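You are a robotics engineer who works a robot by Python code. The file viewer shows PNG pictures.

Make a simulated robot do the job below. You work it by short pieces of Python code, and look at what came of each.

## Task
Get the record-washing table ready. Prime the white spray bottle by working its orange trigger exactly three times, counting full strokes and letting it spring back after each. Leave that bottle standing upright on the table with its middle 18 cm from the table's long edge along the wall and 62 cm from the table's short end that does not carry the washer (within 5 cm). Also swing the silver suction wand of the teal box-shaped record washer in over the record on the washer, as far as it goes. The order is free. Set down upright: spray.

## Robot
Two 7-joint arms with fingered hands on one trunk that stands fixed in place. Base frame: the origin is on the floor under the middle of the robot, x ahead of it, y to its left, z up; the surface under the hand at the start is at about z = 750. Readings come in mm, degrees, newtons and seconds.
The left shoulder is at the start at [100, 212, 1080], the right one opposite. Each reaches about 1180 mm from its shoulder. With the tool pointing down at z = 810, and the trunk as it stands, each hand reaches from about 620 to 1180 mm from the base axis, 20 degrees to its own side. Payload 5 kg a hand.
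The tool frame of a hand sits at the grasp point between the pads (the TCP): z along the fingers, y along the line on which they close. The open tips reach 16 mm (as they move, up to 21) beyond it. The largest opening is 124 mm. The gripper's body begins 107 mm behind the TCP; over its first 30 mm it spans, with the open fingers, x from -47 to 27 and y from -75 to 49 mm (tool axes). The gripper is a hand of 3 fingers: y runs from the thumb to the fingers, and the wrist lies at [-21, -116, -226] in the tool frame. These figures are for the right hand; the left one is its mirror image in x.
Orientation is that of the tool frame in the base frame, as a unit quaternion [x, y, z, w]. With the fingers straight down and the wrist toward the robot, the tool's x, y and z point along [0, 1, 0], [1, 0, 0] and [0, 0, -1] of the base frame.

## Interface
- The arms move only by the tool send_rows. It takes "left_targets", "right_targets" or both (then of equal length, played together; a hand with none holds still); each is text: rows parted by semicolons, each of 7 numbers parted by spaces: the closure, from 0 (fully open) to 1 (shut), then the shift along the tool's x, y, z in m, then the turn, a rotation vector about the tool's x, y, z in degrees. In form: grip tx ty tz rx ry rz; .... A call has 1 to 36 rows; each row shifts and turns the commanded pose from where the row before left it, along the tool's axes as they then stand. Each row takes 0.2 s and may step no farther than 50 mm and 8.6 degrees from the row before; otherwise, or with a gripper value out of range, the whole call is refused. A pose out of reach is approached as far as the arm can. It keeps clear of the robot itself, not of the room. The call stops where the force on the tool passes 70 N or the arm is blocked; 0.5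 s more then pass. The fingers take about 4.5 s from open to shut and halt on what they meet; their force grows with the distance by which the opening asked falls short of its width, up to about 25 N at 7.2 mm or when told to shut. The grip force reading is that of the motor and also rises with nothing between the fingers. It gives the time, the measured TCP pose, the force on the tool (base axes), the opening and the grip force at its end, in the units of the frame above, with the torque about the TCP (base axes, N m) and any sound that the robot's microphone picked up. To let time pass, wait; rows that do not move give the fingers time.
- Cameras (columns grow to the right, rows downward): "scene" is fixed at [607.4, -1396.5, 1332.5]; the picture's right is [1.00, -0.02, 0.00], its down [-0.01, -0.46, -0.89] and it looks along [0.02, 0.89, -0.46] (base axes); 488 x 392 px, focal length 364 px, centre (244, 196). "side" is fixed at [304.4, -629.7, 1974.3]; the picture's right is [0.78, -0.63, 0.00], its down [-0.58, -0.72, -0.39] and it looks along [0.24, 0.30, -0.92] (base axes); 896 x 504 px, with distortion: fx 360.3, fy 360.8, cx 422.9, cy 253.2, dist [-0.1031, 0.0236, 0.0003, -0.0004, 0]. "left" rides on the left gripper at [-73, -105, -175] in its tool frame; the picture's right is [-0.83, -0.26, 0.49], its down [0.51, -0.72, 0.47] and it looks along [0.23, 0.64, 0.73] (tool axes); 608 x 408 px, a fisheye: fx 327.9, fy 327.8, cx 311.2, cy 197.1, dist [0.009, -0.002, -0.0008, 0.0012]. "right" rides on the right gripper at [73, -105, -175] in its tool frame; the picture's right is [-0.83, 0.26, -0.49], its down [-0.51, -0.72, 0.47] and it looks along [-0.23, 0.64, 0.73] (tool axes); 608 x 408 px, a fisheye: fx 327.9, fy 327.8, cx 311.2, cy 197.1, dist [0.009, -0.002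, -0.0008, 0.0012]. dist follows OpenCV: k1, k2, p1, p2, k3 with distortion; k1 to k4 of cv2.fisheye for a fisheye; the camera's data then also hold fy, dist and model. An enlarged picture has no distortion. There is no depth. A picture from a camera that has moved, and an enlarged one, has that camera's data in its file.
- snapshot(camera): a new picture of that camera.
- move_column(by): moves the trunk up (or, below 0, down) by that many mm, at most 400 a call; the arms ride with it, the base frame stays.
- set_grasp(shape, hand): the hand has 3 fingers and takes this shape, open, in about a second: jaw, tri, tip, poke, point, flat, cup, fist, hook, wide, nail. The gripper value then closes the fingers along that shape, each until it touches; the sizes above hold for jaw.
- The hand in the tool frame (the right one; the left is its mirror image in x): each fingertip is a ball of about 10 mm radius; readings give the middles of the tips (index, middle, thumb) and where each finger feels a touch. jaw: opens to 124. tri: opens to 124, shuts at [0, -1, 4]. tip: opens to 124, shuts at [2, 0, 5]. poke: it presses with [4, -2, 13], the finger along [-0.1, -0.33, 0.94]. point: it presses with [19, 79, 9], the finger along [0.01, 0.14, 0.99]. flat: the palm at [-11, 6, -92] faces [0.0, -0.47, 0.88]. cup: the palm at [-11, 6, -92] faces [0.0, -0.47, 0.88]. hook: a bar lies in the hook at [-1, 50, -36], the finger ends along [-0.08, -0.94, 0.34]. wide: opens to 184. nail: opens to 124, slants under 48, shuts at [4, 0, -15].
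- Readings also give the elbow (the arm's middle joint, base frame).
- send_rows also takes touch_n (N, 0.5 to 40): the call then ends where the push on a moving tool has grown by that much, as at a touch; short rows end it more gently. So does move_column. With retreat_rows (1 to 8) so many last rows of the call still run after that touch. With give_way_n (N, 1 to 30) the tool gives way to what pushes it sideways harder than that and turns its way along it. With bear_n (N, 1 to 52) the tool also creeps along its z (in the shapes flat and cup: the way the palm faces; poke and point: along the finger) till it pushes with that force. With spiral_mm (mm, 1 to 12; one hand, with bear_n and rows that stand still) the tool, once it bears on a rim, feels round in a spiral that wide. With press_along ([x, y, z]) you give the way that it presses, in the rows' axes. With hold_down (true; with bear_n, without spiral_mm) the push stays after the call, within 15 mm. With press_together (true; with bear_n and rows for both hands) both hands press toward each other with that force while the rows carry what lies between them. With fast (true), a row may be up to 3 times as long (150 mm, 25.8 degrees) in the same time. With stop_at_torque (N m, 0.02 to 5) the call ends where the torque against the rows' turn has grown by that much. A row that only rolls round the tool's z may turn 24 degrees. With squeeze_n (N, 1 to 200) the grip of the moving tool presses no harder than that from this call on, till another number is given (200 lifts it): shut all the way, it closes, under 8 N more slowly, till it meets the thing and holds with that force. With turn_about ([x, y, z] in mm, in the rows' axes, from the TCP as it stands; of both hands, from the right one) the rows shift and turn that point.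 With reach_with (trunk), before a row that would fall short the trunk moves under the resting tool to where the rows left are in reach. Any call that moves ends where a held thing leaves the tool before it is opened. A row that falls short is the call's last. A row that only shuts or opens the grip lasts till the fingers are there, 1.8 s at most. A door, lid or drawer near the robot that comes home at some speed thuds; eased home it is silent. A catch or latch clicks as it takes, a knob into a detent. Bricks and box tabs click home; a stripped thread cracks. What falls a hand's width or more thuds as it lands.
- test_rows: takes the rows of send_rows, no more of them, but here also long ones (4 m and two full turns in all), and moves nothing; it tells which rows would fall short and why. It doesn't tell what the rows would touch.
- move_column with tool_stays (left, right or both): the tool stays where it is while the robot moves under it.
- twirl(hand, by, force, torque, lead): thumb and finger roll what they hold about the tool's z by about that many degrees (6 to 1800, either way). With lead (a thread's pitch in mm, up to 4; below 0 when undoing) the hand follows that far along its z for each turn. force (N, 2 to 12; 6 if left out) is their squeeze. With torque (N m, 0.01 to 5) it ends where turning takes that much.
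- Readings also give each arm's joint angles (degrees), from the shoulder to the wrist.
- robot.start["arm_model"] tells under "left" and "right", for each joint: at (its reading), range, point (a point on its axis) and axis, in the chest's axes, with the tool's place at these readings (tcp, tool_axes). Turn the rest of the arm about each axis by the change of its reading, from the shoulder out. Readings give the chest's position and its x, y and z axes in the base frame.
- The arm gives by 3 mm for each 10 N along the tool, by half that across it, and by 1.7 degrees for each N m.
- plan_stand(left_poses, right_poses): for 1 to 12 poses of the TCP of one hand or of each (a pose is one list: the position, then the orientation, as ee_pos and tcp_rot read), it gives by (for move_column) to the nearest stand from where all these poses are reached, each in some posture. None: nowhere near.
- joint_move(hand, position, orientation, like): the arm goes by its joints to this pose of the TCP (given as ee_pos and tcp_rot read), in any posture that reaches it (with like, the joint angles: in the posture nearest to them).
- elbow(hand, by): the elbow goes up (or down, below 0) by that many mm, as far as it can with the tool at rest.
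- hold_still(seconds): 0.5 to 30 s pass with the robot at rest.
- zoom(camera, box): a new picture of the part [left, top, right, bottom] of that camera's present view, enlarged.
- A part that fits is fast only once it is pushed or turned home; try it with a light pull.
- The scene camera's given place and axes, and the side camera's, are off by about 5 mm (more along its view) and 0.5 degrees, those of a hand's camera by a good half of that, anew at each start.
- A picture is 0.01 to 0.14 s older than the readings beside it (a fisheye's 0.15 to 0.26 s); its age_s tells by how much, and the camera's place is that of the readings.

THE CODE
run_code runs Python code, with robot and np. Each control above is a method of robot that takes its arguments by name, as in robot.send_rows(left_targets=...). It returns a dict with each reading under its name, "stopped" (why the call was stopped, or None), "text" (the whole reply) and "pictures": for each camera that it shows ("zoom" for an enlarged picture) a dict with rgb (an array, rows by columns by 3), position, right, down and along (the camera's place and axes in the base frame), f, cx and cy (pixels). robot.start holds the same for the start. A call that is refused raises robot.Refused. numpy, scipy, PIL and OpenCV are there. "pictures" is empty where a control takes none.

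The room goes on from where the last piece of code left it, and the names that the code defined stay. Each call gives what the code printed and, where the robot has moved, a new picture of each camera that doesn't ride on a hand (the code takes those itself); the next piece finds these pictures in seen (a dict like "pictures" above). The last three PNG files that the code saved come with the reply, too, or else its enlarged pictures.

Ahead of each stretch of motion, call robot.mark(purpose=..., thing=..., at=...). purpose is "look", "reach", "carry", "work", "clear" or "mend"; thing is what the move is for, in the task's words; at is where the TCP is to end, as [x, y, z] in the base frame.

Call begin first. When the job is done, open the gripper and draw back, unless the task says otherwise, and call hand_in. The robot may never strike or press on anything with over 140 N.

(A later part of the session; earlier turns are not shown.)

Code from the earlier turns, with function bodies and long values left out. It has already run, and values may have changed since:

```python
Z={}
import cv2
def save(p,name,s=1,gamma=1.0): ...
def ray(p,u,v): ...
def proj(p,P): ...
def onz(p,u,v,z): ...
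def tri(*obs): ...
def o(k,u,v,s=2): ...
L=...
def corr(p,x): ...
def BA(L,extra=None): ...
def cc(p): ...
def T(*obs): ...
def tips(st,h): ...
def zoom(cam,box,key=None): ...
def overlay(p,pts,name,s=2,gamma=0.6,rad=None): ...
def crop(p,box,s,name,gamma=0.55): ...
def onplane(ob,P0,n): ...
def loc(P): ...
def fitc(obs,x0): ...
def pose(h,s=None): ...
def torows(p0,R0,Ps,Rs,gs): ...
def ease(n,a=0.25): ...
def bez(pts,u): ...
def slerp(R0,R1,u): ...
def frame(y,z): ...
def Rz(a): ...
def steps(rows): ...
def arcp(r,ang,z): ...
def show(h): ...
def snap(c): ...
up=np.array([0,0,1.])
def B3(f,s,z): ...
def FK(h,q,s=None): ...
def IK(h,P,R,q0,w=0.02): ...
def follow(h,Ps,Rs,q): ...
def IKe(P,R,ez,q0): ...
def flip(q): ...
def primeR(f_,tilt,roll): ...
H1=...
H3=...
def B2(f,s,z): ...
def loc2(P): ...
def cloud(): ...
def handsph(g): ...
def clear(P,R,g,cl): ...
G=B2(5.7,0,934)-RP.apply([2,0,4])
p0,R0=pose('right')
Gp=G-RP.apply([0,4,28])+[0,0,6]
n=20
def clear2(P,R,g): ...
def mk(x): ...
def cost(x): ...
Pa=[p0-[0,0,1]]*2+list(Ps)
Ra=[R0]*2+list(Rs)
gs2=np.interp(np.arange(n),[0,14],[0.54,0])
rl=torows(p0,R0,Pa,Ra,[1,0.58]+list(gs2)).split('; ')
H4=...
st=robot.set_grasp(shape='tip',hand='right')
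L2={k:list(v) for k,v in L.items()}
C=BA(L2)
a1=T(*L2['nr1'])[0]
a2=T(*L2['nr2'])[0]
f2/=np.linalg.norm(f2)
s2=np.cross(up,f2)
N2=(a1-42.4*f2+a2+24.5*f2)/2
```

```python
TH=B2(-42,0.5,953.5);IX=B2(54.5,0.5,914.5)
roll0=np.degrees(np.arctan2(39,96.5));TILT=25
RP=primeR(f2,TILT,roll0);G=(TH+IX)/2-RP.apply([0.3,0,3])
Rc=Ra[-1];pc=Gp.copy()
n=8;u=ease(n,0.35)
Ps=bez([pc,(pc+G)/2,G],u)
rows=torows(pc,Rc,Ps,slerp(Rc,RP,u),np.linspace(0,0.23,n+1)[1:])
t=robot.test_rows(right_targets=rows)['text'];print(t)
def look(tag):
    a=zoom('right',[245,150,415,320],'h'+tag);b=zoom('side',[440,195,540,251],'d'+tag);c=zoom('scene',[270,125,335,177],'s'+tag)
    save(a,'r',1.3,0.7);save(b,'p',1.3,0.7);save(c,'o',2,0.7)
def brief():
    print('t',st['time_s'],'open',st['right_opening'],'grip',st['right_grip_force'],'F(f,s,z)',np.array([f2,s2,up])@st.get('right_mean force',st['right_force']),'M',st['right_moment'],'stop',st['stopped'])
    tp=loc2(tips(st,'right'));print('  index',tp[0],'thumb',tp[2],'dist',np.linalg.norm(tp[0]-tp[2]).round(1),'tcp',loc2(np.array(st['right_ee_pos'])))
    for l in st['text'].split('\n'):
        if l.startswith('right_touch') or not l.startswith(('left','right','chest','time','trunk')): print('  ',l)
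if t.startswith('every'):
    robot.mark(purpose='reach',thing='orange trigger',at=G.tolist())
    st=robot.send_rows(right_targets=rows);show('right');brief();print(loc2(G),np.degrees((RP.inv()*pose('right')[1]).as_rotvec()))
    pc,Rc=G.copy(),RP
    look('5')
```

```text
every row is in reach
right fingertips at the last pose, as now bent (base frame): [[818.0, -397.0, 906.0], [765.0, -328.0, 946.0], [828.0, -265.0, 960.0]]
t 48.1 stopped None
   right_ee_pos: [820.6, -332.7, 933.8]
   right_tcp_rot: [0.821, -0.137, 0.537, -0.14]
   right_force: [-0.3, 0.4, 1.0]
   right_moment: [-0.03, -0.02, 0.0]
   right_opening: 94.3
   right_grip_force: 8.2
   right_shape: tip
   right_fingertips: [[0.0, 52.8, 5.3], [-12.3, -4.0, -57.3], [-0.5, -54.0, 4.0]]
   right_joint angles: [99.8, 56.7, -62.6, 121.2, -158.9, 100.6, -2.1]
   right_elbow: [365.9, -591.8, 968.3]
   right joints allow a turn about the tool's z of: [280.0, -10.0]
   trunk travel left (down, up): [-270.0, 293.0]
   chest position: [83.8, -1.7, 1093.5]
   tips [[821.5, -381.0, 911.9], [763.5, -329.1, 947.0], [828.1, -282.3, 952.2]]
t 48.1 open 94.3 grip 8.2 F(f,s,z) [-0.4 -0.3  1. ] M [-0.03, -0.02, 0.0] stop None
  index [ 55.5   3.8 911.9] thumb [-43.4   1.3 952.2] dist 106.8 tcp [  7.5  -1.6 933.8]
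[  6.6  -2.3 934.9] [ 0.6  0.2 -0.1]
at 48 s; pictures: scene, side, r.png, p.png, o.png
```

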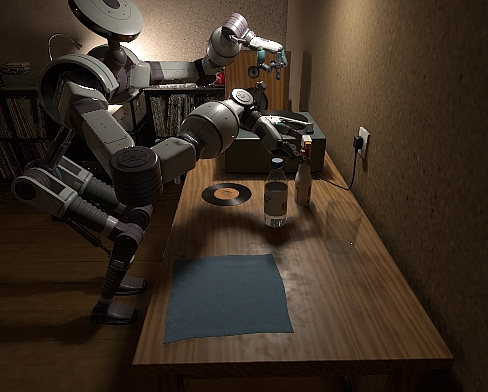

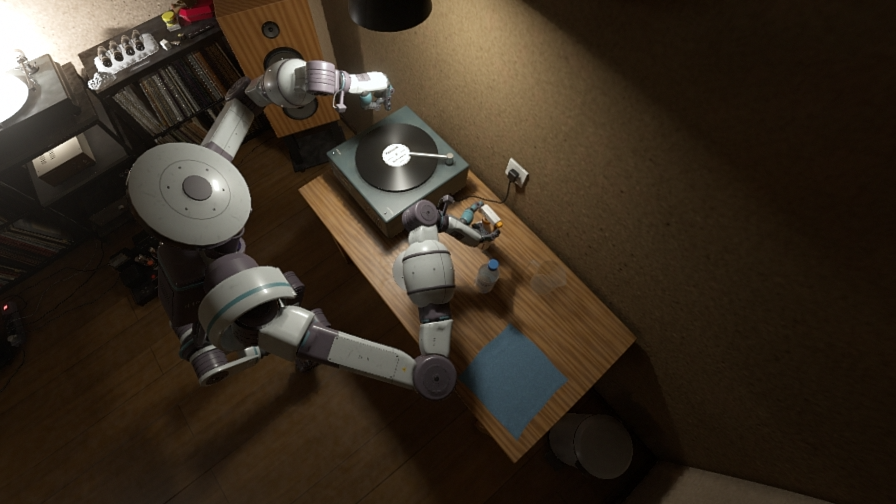

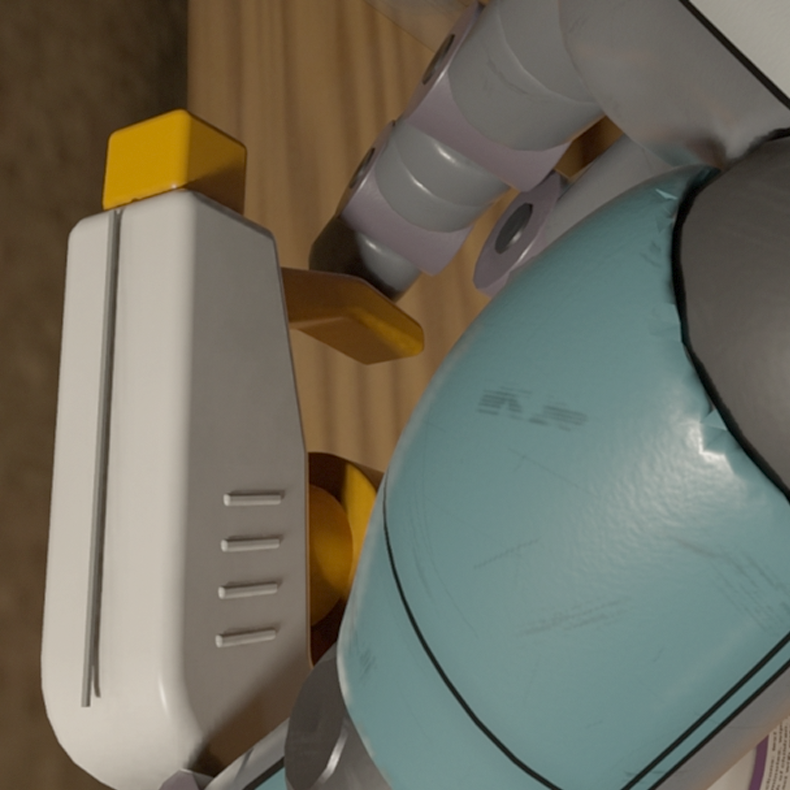

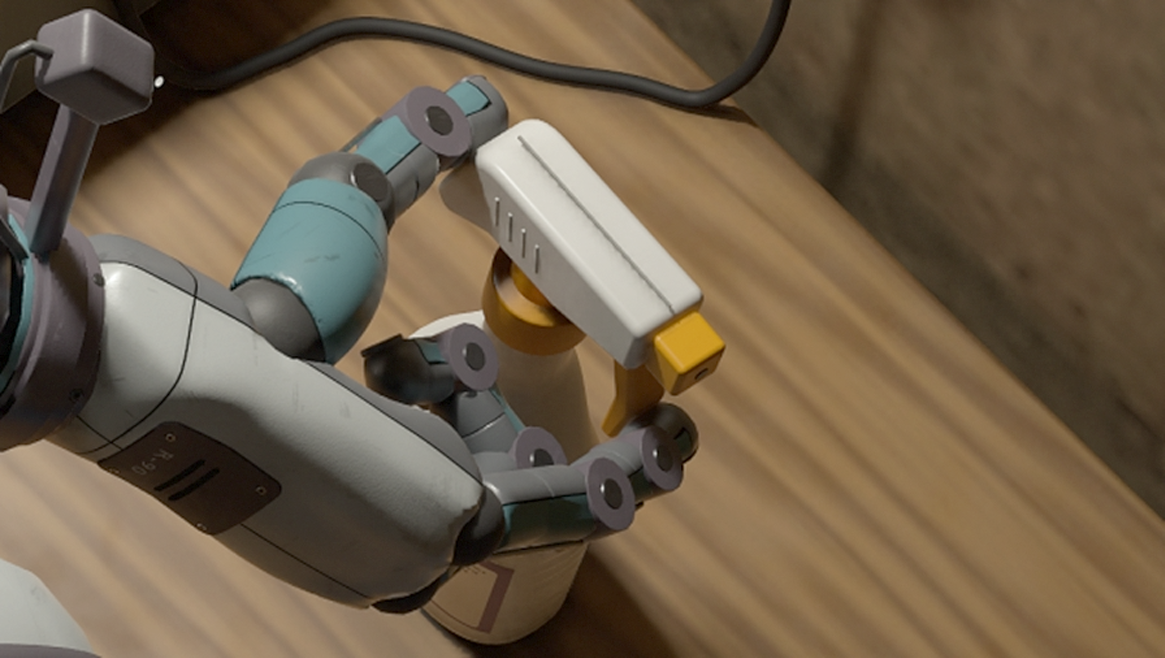

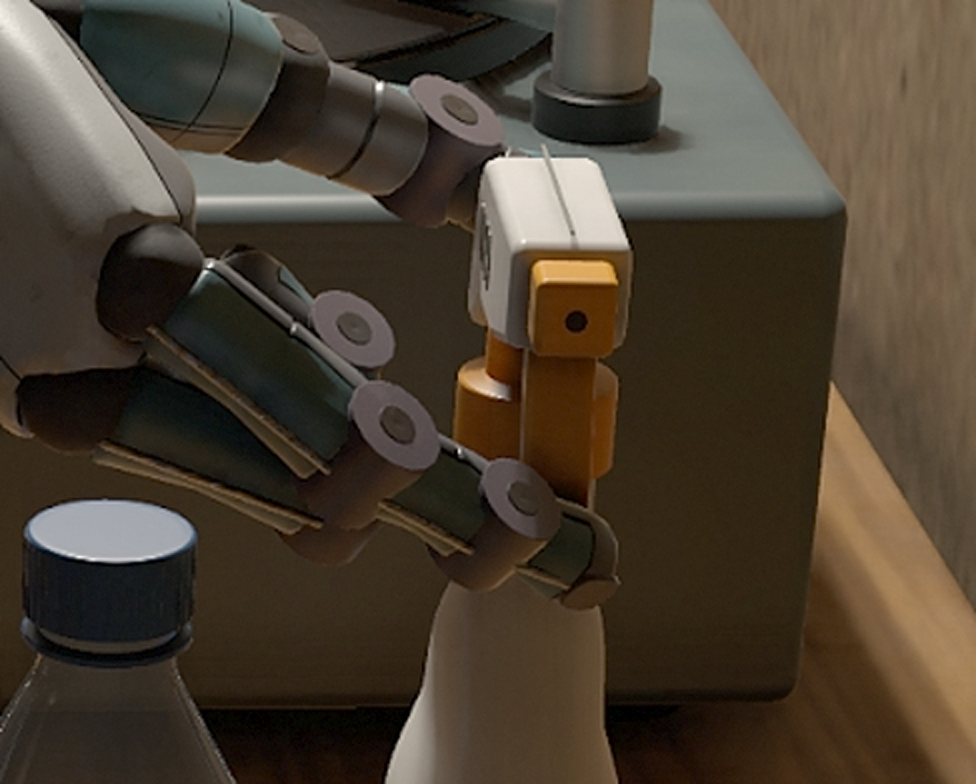

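```python
G=G+(-0.7*f2-2.3*s2+2.2*up)
robot.mark(purpose='work',thing='orange trigger',at=G.tolist())
G1=G-RP.apply([0,1,0])
st=robot.send_rows(right_targets=torows(pc,Rc,[G,G1,G1,G1],[RP]*4,[0.23,0.275,0.275,0.275]));brief();print(st['right_fingertips'])
pc=G1.copy()
look('6')
```

```text
t 49.6 open 88.9 grip 2.0 F(f,s,z) [ 0.7 -0.   1.4] M [-0.15, -0.03, -0.02] stop None
  index [ 54.9   0.4 915.9] thumb [-43.6  -0.9 953.4] dist 105.4 tcp [  5.9  -4.1 936.6]
   right_touch: [[-1.5, 46.0, 5.7], -, [0.6, -43.3, 3.2]]
   heard: click
[[0.7, 53.2, 4.3], [-13.1, -4.1, -68.0], [-0.9, -52.2, 4.3]]
at 50 s; pictures: scene, side, r.png, p.png, o.png
```

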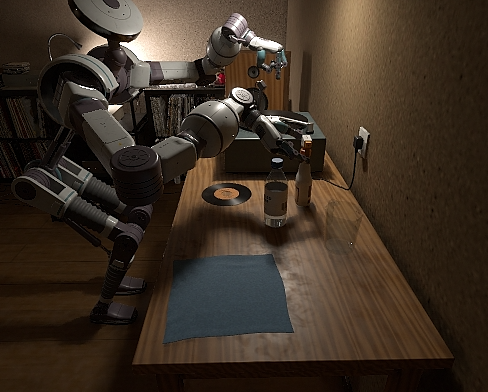

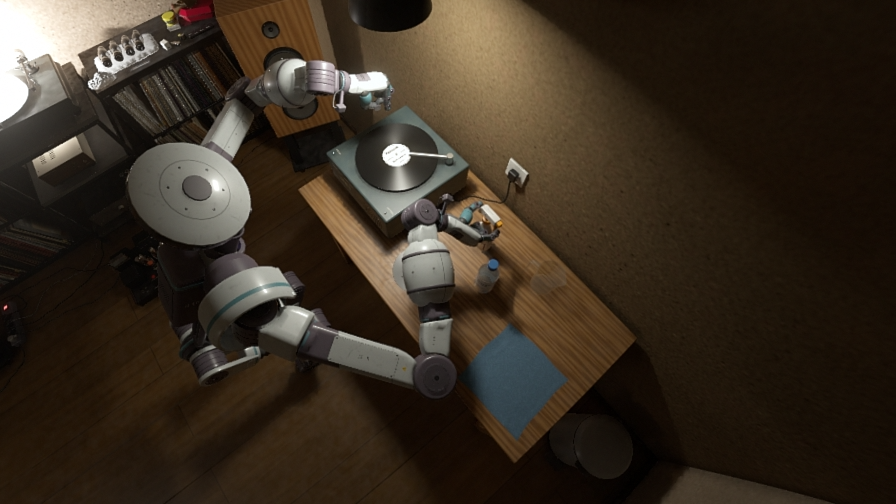

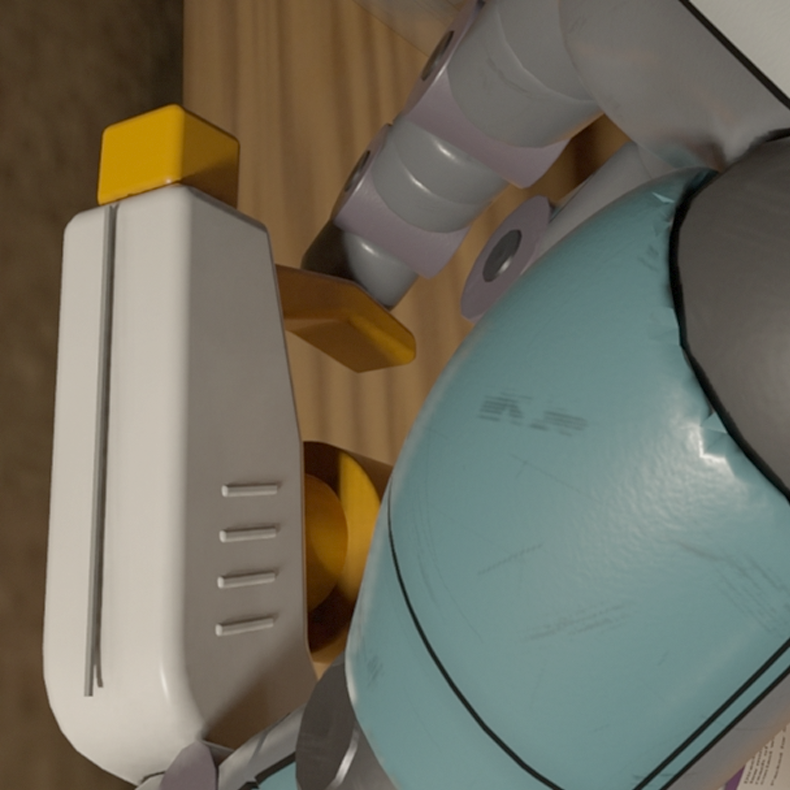

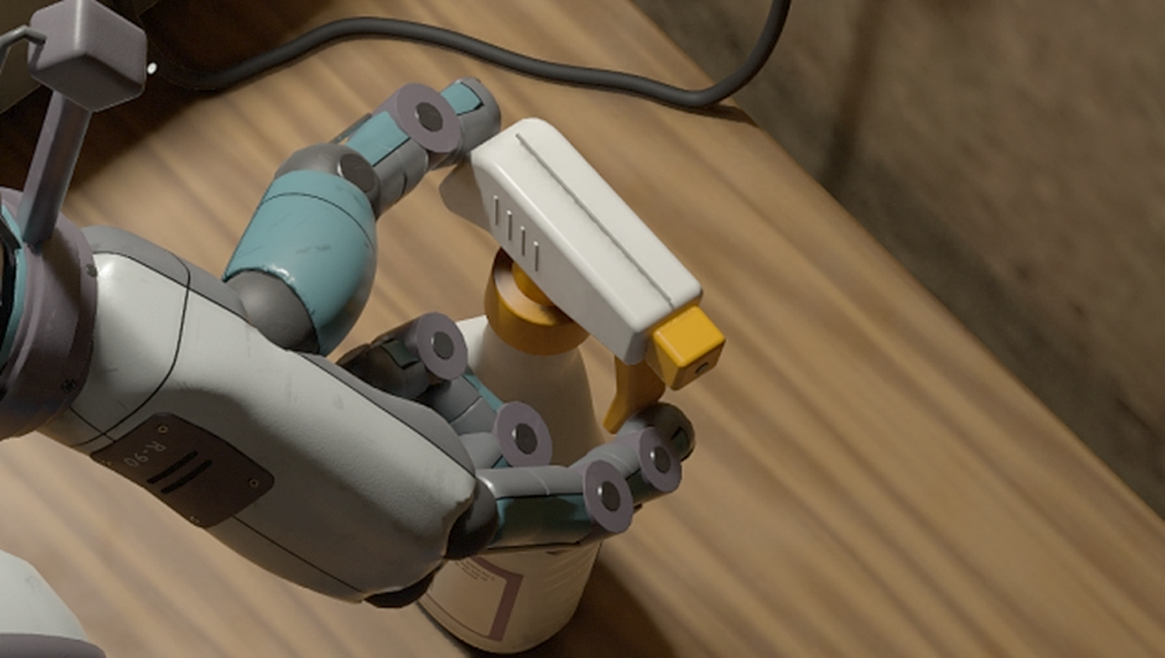

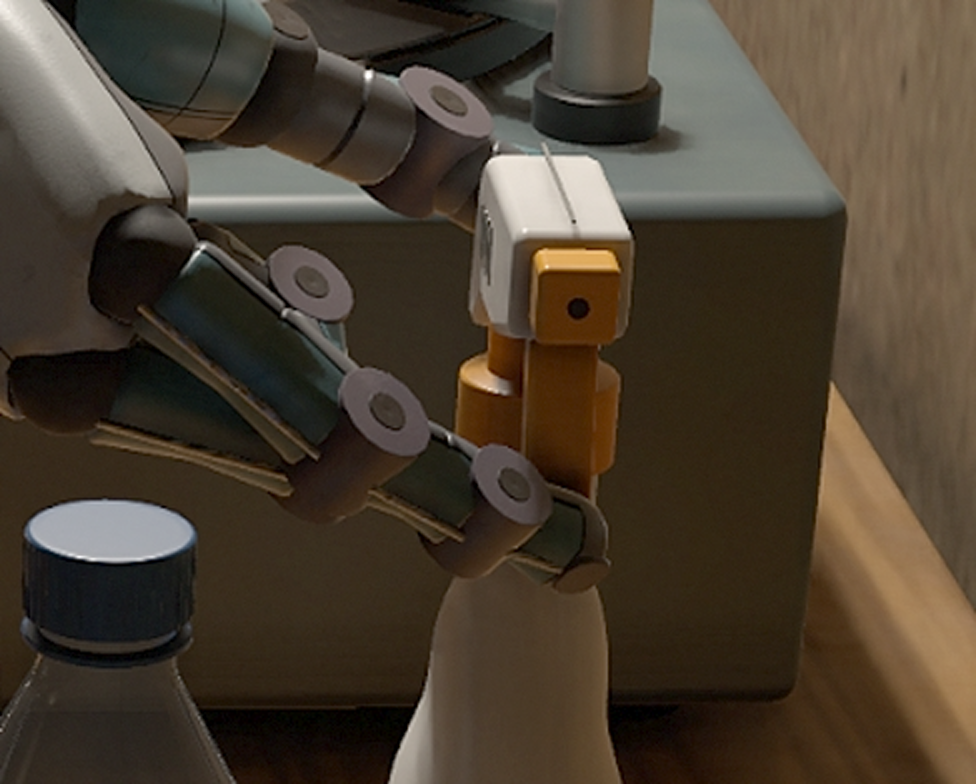

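```python
print(st['text']);print([k for k in st])
r=robot.snapshot(camera='right');print(r['text'],list(r))
H=r['pictures']['right'];H['cam']='right';save(H,'r',2,0.7)
save(zoom('side',[450,200,650,400],'sp0'),'p',1.5,0.7)
save(np.hstack([Z['h5']['rgb'][60:420,20:360],Z['h6']['rgb'][60:420,20:360],zoom('right',[245,150,415,320],'h6b')['rgb'][60:420,20:360]]),'o',1.5,0.7)
```

```text
time_s: 49.6
left_ee_pos: [778.0, 147.0, 1074.9]
left_tcp_rot: [0.755, 0.637, 0.1, 0.121]
left_force: [0.4, -0.4, 0.4]
left_mean force: [-0.13, 0.19, -0.14]
left_moment: [-0.01, 0.0, -0.02]
left_opening: 0.0
left_grip_force: 0.0
left_shape: poke
left_fingertips: [[-5.1, 1.0, 4.1], [12.9, -4.1, -56.3], [-7.8, -5.6, -49.6]]
left_joint angles: [114.4, 47.6, -51.8, 118.7, 51.4, -86.1, 49.6]
left_elbow: [438.5, 545.4, 1030.5]
right_ee_pos: [818.2, -330.9, 936.6]
right_tcp_rot: [0.824, -0.136, 0.534, -0.136]
right_force: [0.8, -1.1, 1.9]
right_mean force: [-0.07, -0.66, 1.35]
right_moment: [-0.15, -0.03, -0.02]
right_opening: 88.9
right_grip_force: 2.0
right_shape: tip
right_fingertips: [[0.7, 53.2, 4.3], [-13.1, -4.1, -68.0], [-0.9, -52.2, 4.3]]
right_touch: [[-1.5, 46.0, 5.7], -, [0.6, -43.3, 3.2]]
right_joint angles: [100.1, 56.5, -62.6, 121.3, -158.6, 101.4, -2.6]
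right_elbow: [365.9, -592.4, 966.6]
right joints allow a turn about the tool's z of: [280.0, -10.0]
trunk travel left (down, up): [-270.0, 293.0]
chest position: [83.5, -1.7, 1093.5]
chest axes: [[0.8051, 0.0001, -0.5931], [0.0, 1.0, 0.0001], [0.5931, -0.0001, 0.8051]]
heard: click
['stopped', 'text', 'time_s', 'left_ee_pos', 'left_tcp_rot', 'left_force', 'left_mean force', 'left_moment', 'left_opening', 'left_grip_force', 'left_shape', 'left_fingertips', 'left_joint angles', 'left_elbow', 'right_ee_pos', 'right_tcp_rot', 'right_force', 'right_mean force', 'right_moment', 'right_opening', 'right_grip_force', 'right_shape', 'right_fingertips', 'right_touch', 'right_joint angles', 'right_elbow', "right joints allow a turn about the tool's z of", 'trunk travel left (down, up)', 'chest position', 'chest axes', 'heard', 'pictures']
taken ['stopped', 'text', 'taken', 'pictures']
at 50 s; pictures: r.png, p.png, o.png
```

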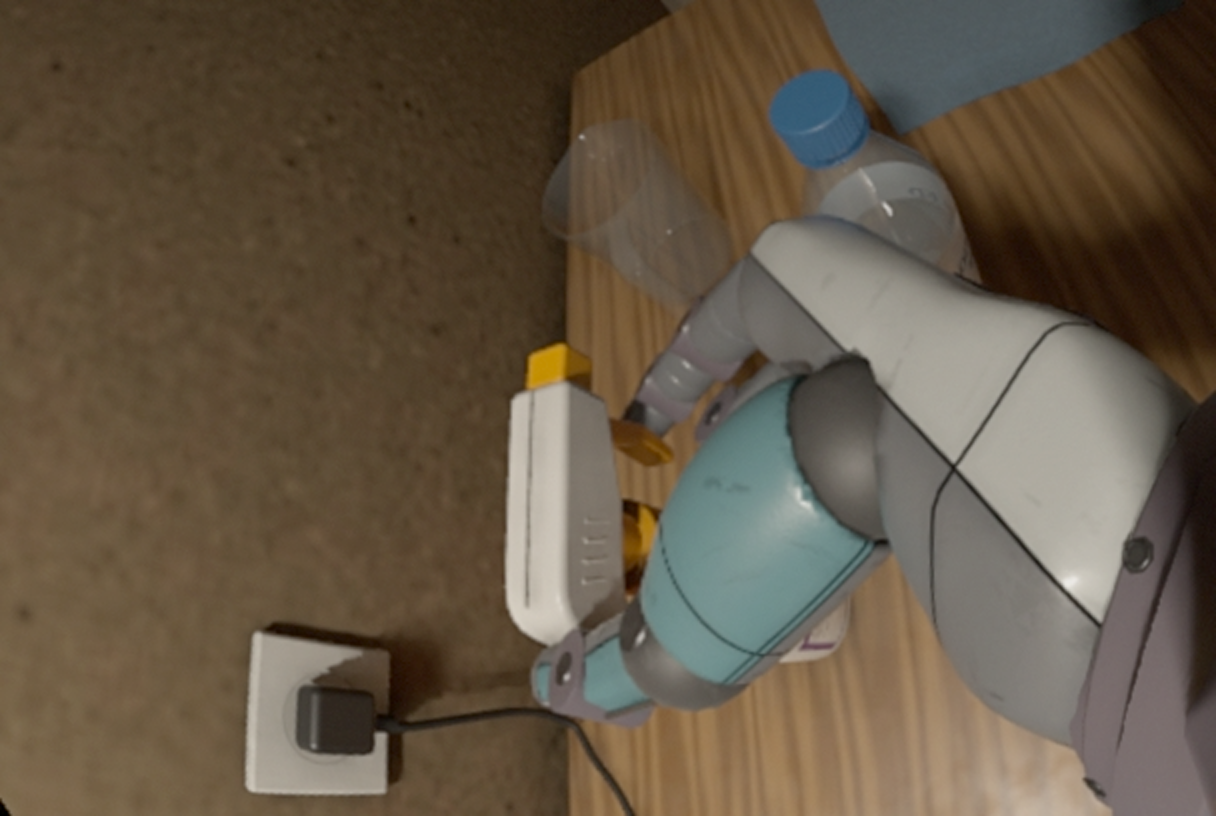

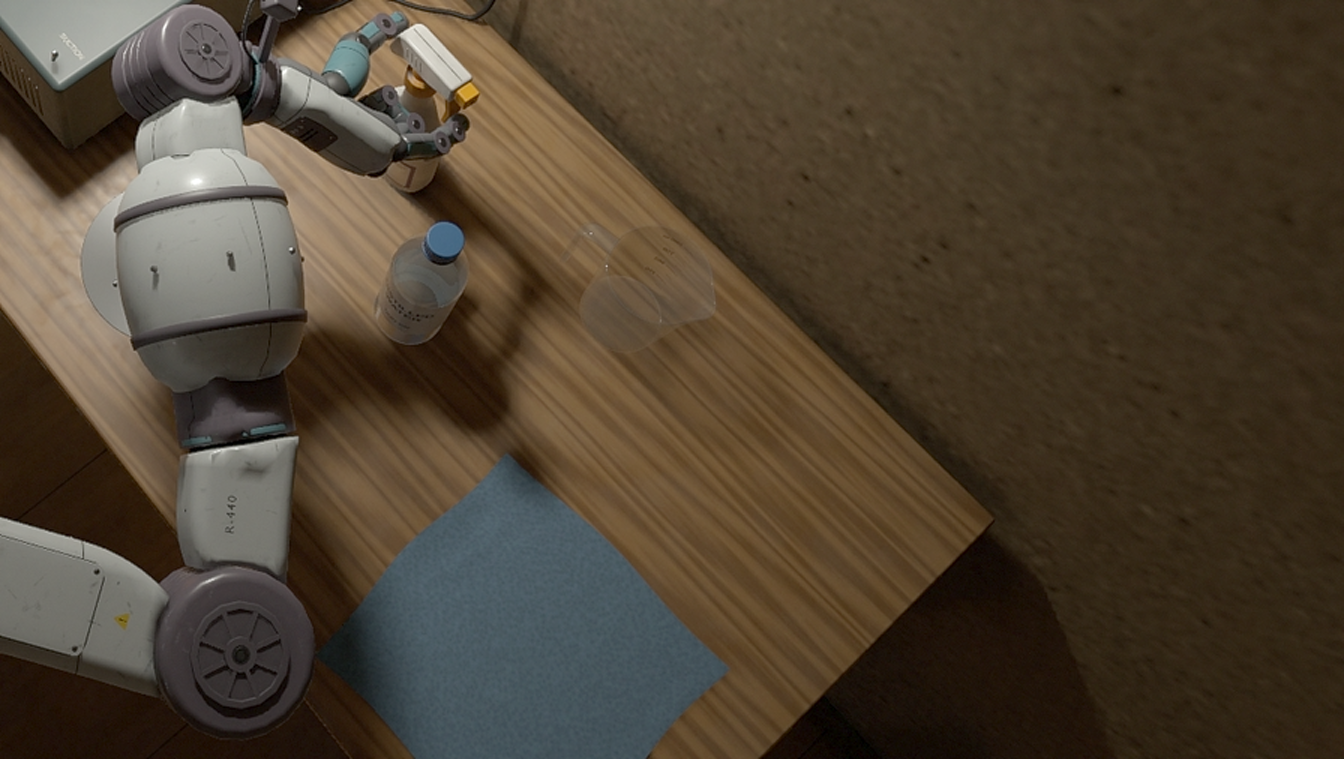

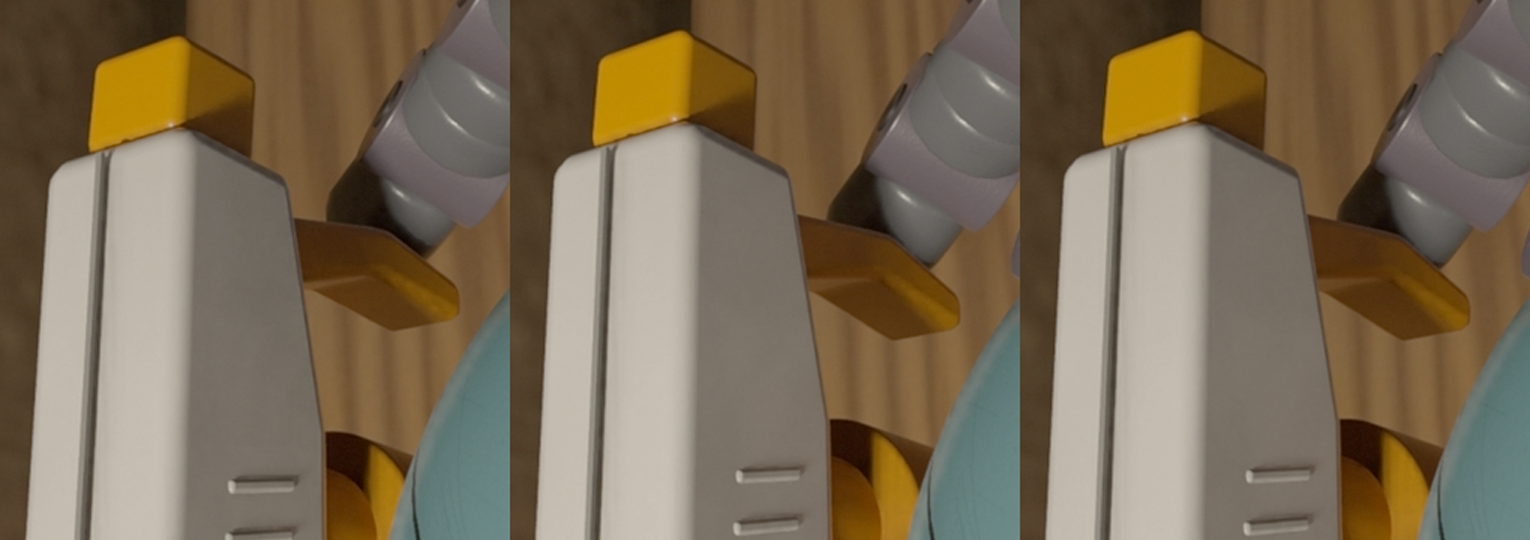

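```python
def track(a,b,uv,w=14,sr=25):
    A=cv2.cvtColor(Z[a]['rgb'],cv2.COLOR_RGB2GRAY);B=cv2.cvtColor(Z[b]['rgb'],cv2.COLOR_RGB2GRAY)
    u,v=int(uv[0]),int(uv[1]);Bp=cv2.copyMakeBorder(B,60,60,60,60,cv2.BORDER_REPLICATE)
    m=cv2.matchTemplate(Bp[v+60-w-sr:v+60+w+sr,u+60-w-sr:u+60+w+sr],A[v-w:v+w,u-w:u+w],cv2.TM_CCOEFF_NORMED)
    j,i=np.unravel_index(m.argmax(),m.shape);return np.array([uv[0]+i-sr,uv[1]+j-sr]),m.max()
lab=np.array([566,728])/1.5
for b in ('d4','d5','d6'):
    uv,sc=track('d4',b,lab);print(b,uv,round(sc,2),loc2(onz(cc(Z[b]),*uv,766)))
for t_ in '456':
    print(t_,[loc2(T((Z['d'+t_],*track('d4','d'+t_,np.array(a)/1.5)[0]),(Z['s'+t_],*track('s4','s'+t_,np.array(b)/2,8)[0]))[0]) for a,b in (((778,362),(575,235)),((601,157),(545,147)))])
def ideal(th):
    t=np.radians(th);a=np.radians(11);r=9.
    c=np.array([45,916.5])+r*np.array([np.cos(a),-np.sin(a)])+r*t*0.8*np.array([np.sin(a),np.cos(a)])-[33,960]
    ix=np.array([33,960])+np.array([c[0]*np.cos(t)+c[1]*np.sin(t),-c[0]*np.sin(t)+c[1]*np.cos(t)])
    thb=np.array([-44,953.]);d=ix-thb
    return (ix+thb)/2,np.degrees(np.arctan2(-d[1],d[0])),np.linalg.norm(d),ix
for th in (0,4,10,15,20,25,30): print(th,ideal(th))
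```

```text
d4 [377.3 485.3] 1.0 [ 35.3 -16.1 766. ]
d5 [377.3 485.3] 0.99 [ 35.3 -16.1 766. ]
d6 [385.3 492.3] 0.98 [ 39.7 -15.3 766. ]
4 [array([ 43.1,  -0.2, 977. ]), array([-25.3,   0.2, 973.1])]
5 [array([ 42.9,  -0.6, 977. ]), array([-25.5,  -0.2, 973.1])]
6 [array([ 42.3,  -0.4, 979.2]), array([-25.7,  -0.1, 973.5])]
0 (array([  4.9, 933.9]), np.float64(21.337175787227068), np.float64(105.03417661811581), array([ 53.8, 914.8]))
4 (array([  3.4, 933.5]), np.float64(22.409194250773147), np.float64(102.500099253793), array([ 50.8, 913.9]))
10 (array([  1.1, 933. ]), np.float64(23.921728259989827), np.float64(98.58498541239584), array([ 46.1, 913. ]))
15 (array([ -0.9, 932.8]), np.float64(25.085435919930628), np.float64(95.23039267384166), array([ 42.2, 912.6]))
20 (array([ -2.8, 932.8]), np.float64(26.15098057555246), np.float64(91.80491172686489), array([ 38.4, 912.5]))
25 (array([ -4.7, 932.9]), np.float64(27.107291072547476), np.float64(88.32119017856755), array([ 34.6, 912.8]))
30 (array([ -6.5, 933.1]), np.float64(27.94163318712131), np.float64(84.79264560323382), array([ 30.9, 913.3]))
at 50 s; pictures: none, as the robot has not moved
```

```python
N2=N2+4.7*f2+0.7*s2
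def hp(th,ds=0.3):
    m,roll,d,ix=ideal(th);R=primeR(f2,TILT,roll)
    return B2(m[0],ds,m[1])-R.apply([0,0.3,4.3]),R
def go(ths,gs,**kw):
    global st,pc,Rc
    PR=[hp(t) if np.isscalar(t) else t for t in ths]
    st=robot.send_rows(right_targets=torows(pc,Rc,[p for p,_ in PR],[r for _,r in PR],gs),**kw);pc,Rc=PR[-1];brief()
robot.mark(purpose='work',thing='orange trigger',at=hp(25)[0].tolist())
P1,R1=hp(11)
go([((pc+P1)/2,slerp(Rc,R1,0.5)),11,11,11,11],[1]*5,squeeze_n=4);print(st['right_fingertips'])
look('7')
```

```text
t 50.7 open 84.8 grip 3.8 F(f,s,z) [ 1.1 -0.4  0.2] M [-0.15, -0.02, 0.0] stop None
  index [ 49.3   1.4 911.9] thumb [-48.2  -0.  956.5] dist 107.2 tcp [  1.1  -3.3 935.5]
   right_touch: [[-2.2, 46.3, 5.8], -, [0.7, -44.6, 2.5]]
[[0.0, 53.7, 4.7], [-14.0, -3.9, -66.1], [0.8, -53.5, 3.7]]
at 51 s; pictures: scene, side, r.png, p.png, o.png
```

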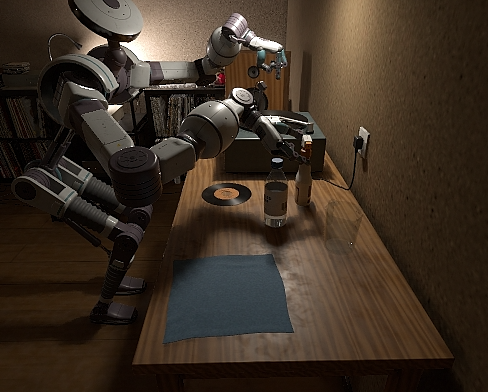

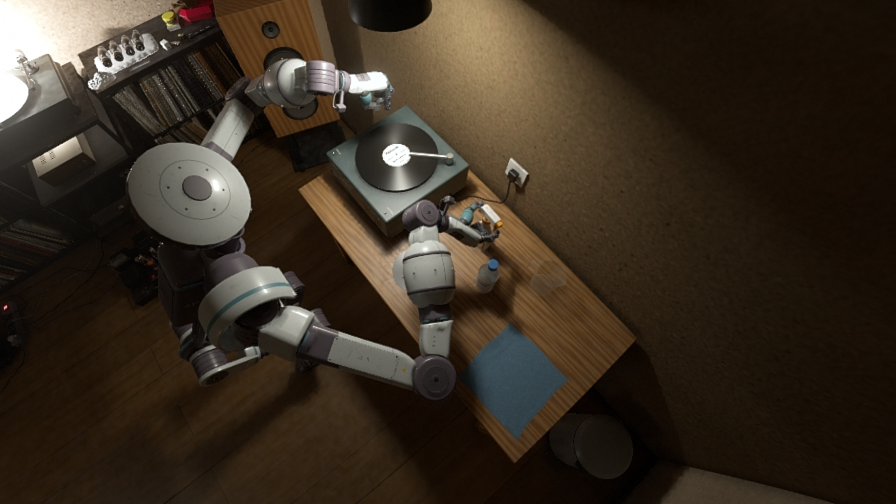

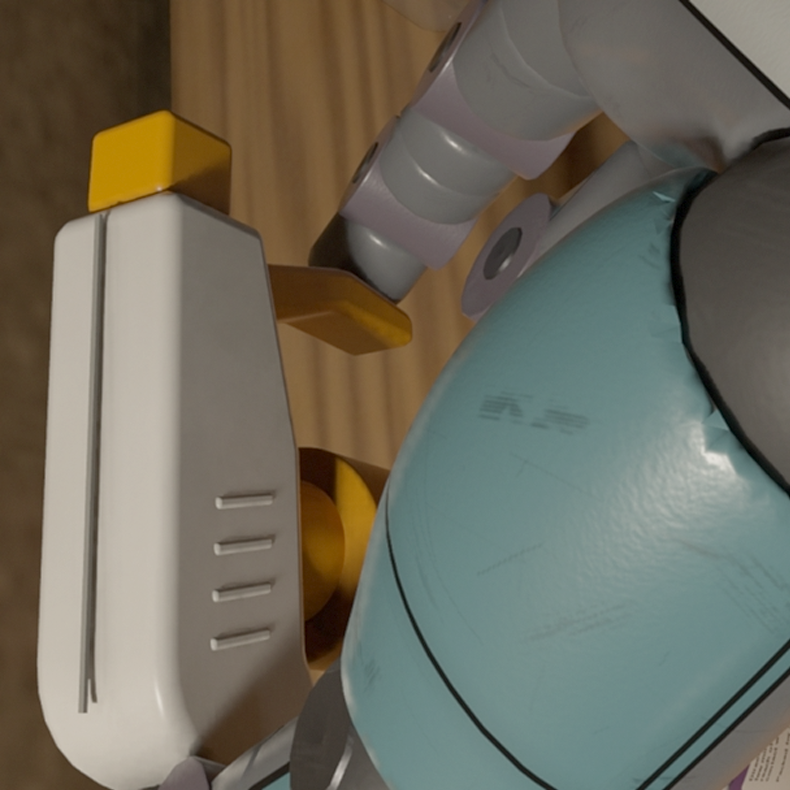

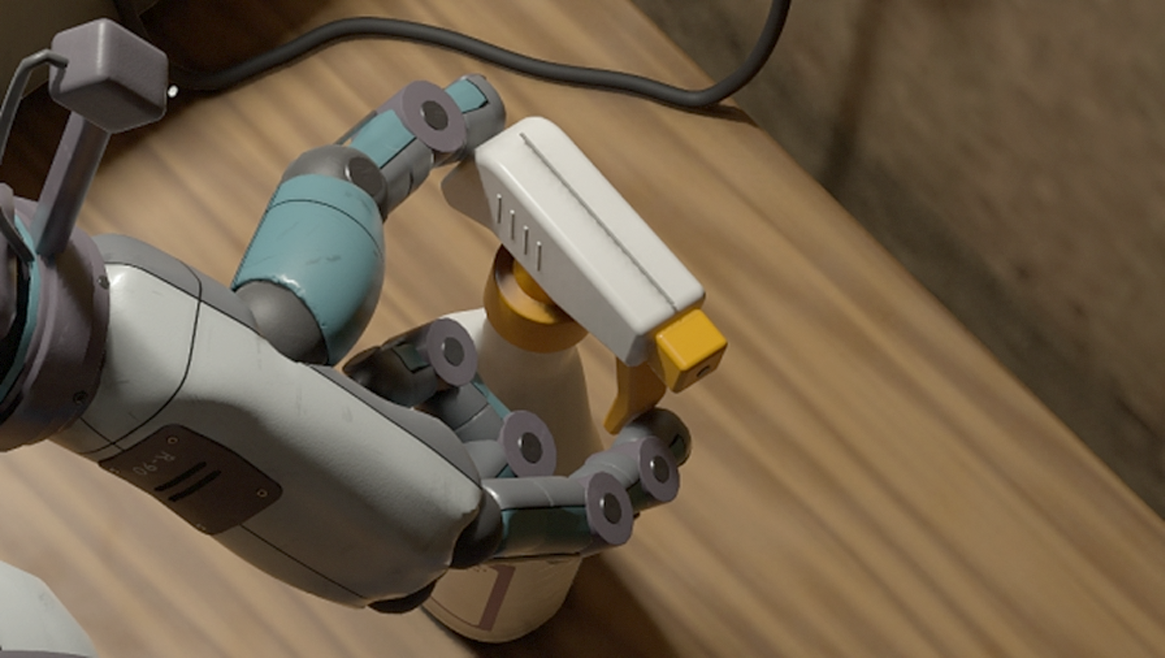

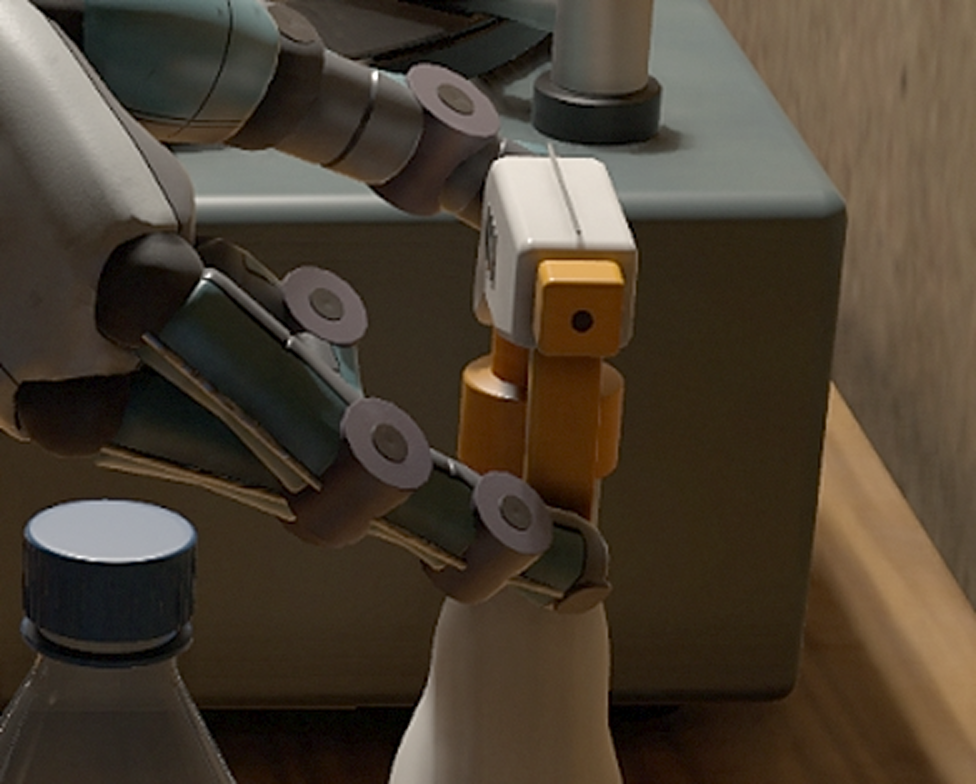

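```python
def bpose(t_):
    uv,sc=track('d4','d'+t_,lab);lb=loc2(onz(cc(Z['d'+t_]),*uv,766))-[35.3,-16.1,766]
    rr=[loc2(T((Z['d'+t_],*track('d4','d'+t_,np.array(a)/1.5)[0]),(Z['s'+t_],*track('s4','s'+t_,np.array(b)/2,8)[0]))[0]) for a,b in (((778,362),(575,235)),((601,157),(545,147)))]
    print('base shift',lb[:2],round(sc,2),'front',rr[0]-[43.1,-.2,977],'rear',rr[1]-[-25.3,.2,973.1]);return lb
lb=bpose('7');N2=N2+lb[0]*f2+lb[1]*s2
robot.mark(purpose='work',thing='orange trigger',at=hp(25)[0].tolist())
def hp(th,ds=0.3,dr=2.3,dz=0.3):
    m,roll,d,ix=ideal(th);R=primeR(f2,TILT,roll+dr)
    return B2(m[0],ds,m[1]+dz)-R.apply([0,0.3,4.3]),R
print(loc2(pc),loc2(hp(5)[0]))
go([5]*5,[1]*5,squeeze_n=8);print(st['right_fingertips'])
look('8');bpose('8')
```

```text
base shift [-5.2  0.1] 0.98 front [-5.2  0.1 -0.1] rear [-5.2  0.2 -0.1]
[  6.3  -3.7 934.7] [  3.5  -3.6 935.4]
t 51.8 open 81.1 grip 8.5 F(f,s,z) [ 0.7  0.2 -0.9] M [-0.04, -0.02, 0.01] stop None
  index [ 49.    1.6 911. ] thumb [-43.6   0.5 954.2] dist 102.2 tcp [  4.2  -3.6 934.5]
   right_touch: [[-0.7, 43.7, 6.5], -, [1.8, -41.9, 3.0]]
[[-0.3, 50.5, 5.6], [-12.9, -2.8, -70.4], [0.0, -51.7, 4.9]]
base shift [-0.2 -0.3] 0.98 front [-0.5 -0.1  0.1] rear [-0.4 -0.3  0.2]
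at 52 s; pictures: scene, side, r.png, p.png, o.png
```

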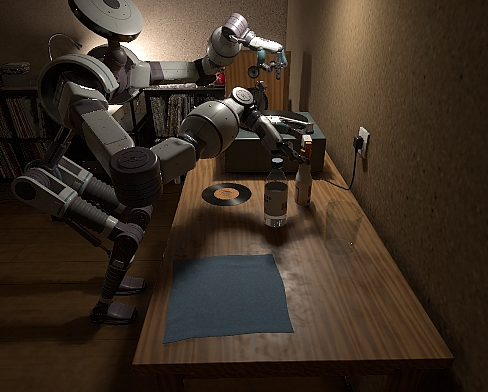

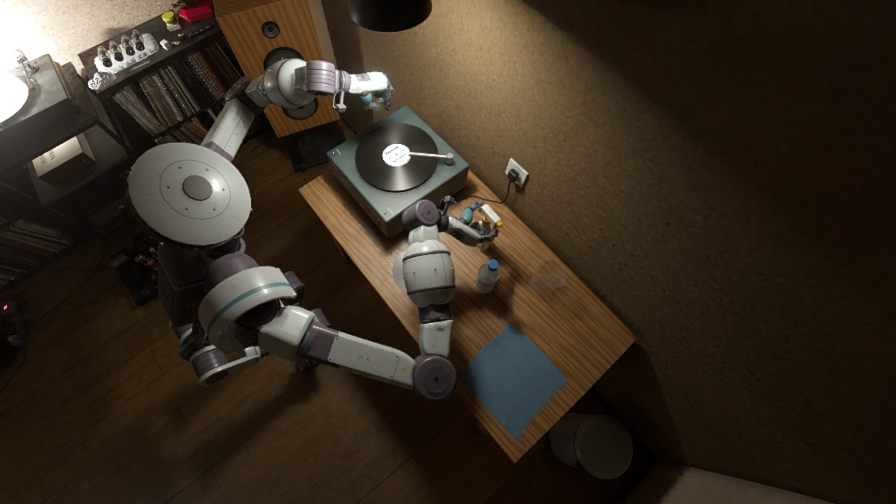

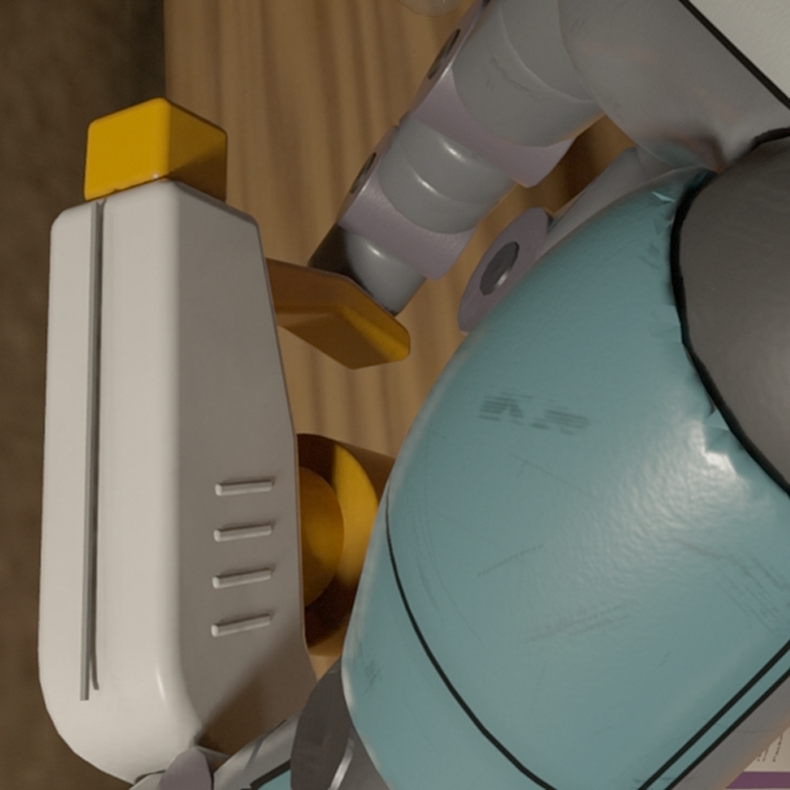

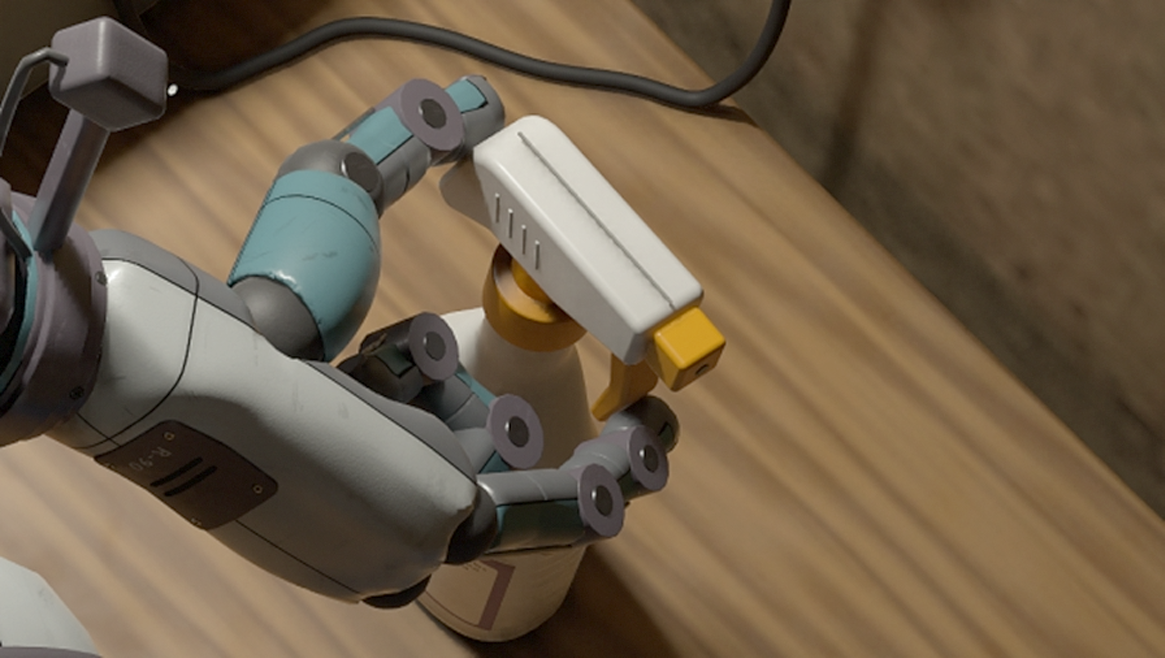

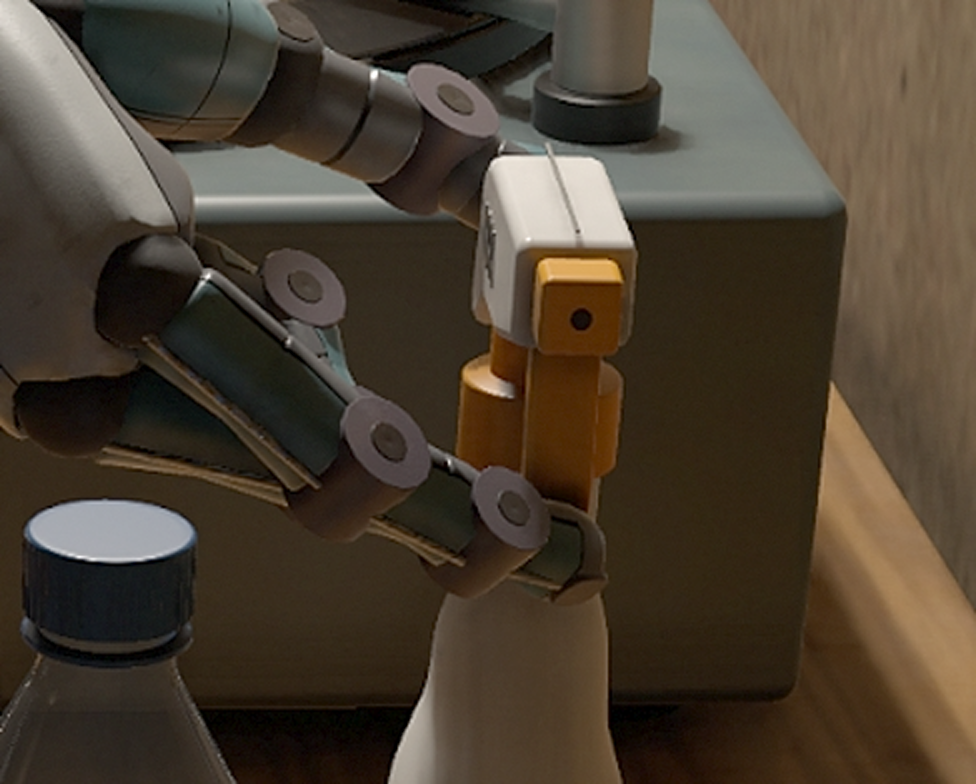

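```python
def trig_angle(t_):
    # lowest orange point of the trigger in the side view, on the trigger's near side plane
    p=Z['d'+t_];im=p['rgb'].astype(float);hsv=cv2.cvtColor(p['rgb'],cv2.COLOR_RGB2HSV)
    m=(hsv[...,1]>205)&(hsv[...,0]>8)&(hsv[...,0]<26)&(hsv[...,2]>40)
    rr=[T((p,*track('d4','d'+t_,np.array(a)/1.5)[0]),(Z['s'+t_],*track('s4','s'+t_,np.array(b)/2,8)[0]))[0] for a,b in (((778,362),(575,235)),((601,157),(545,147)))]
    a,b=loc2(rr[0]),loc2(rr[1]);pit=np.arctan2(a[2]-b[2],a[0]-b[0])-np.arctan2(3.9,68.4)
    vs,us=np.nonzero(m);q=cc(p)
    d=((us-p['cx'])/p['f'])[:,None]*q['right']+((vs-p['cy'])/p['f'])[:,None]*q['down']+q['along']
    P=loc2(q['position']+d*(((rr[0]-7*s2-q['position'])@s2)/(d@s2))[:,None])-a
    f=P[:,0]*np.cos(pit)+P[:,2]*np.sin(pit)+43.1-33;z=-P[:,0]*np.sin(pit)+P[:,2]*np.cos(pit)+977-960
    r=np.hypot(f,z);an=np.degrees(np.arctan2(f,-z));k=(r>44)&(r<53)&(an>-24)&(an<20)
    return round(float(np.percentile(an[k],95)),1),round(float(np.median(an[k])),1),int(k.sum())
for t_ in '45678': print(t_,trig_angle(t_))
robot.mark(purpose='work',thing='orange trigger',at=hp(25)[0].tolist())
go([9,12,12,12,12],[1]*5,squeeze_n=12);print(st['right_fingertips'])
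look('9');bpose('9');print(trig_angle('9'))
```

```text
4 (15.0, 10.1, 168)
5 (14.8, 10.1, 155)
6 (13.1, 8.7, 145)
7 (14.6, 10.0, 153)
8 (8.5, 3.9, 161)
t 52.9 open 77.8 grip 11.9 F(f,s,z) [-0.  -0.1 -0.9] M [0.04, 0.0, 0.01] stop None
  index [ 43.2   1.5 910.4] thumb [-41.5  -0.1 954.8] dist 95.6 tcp [  0.8  -3.4 934. ]
   right_touch: [[0.5, 41.1, 5.3], -, [1.7, -38.4, 3.0]]
   heard: click
[[0.0, 48.5, 5.0], [-12.9, -2.8, -70.4], [1.2, -47.1, 3.4]]
base shift [-0.2 -0.3] 0.98 front [-0.2 -0.   0.3] rear [-0.4  0.2 -0.2]
(0.0, -4.2, 152)
at 53 s; pictures: scene, side, r.png, p.png, o.png
```

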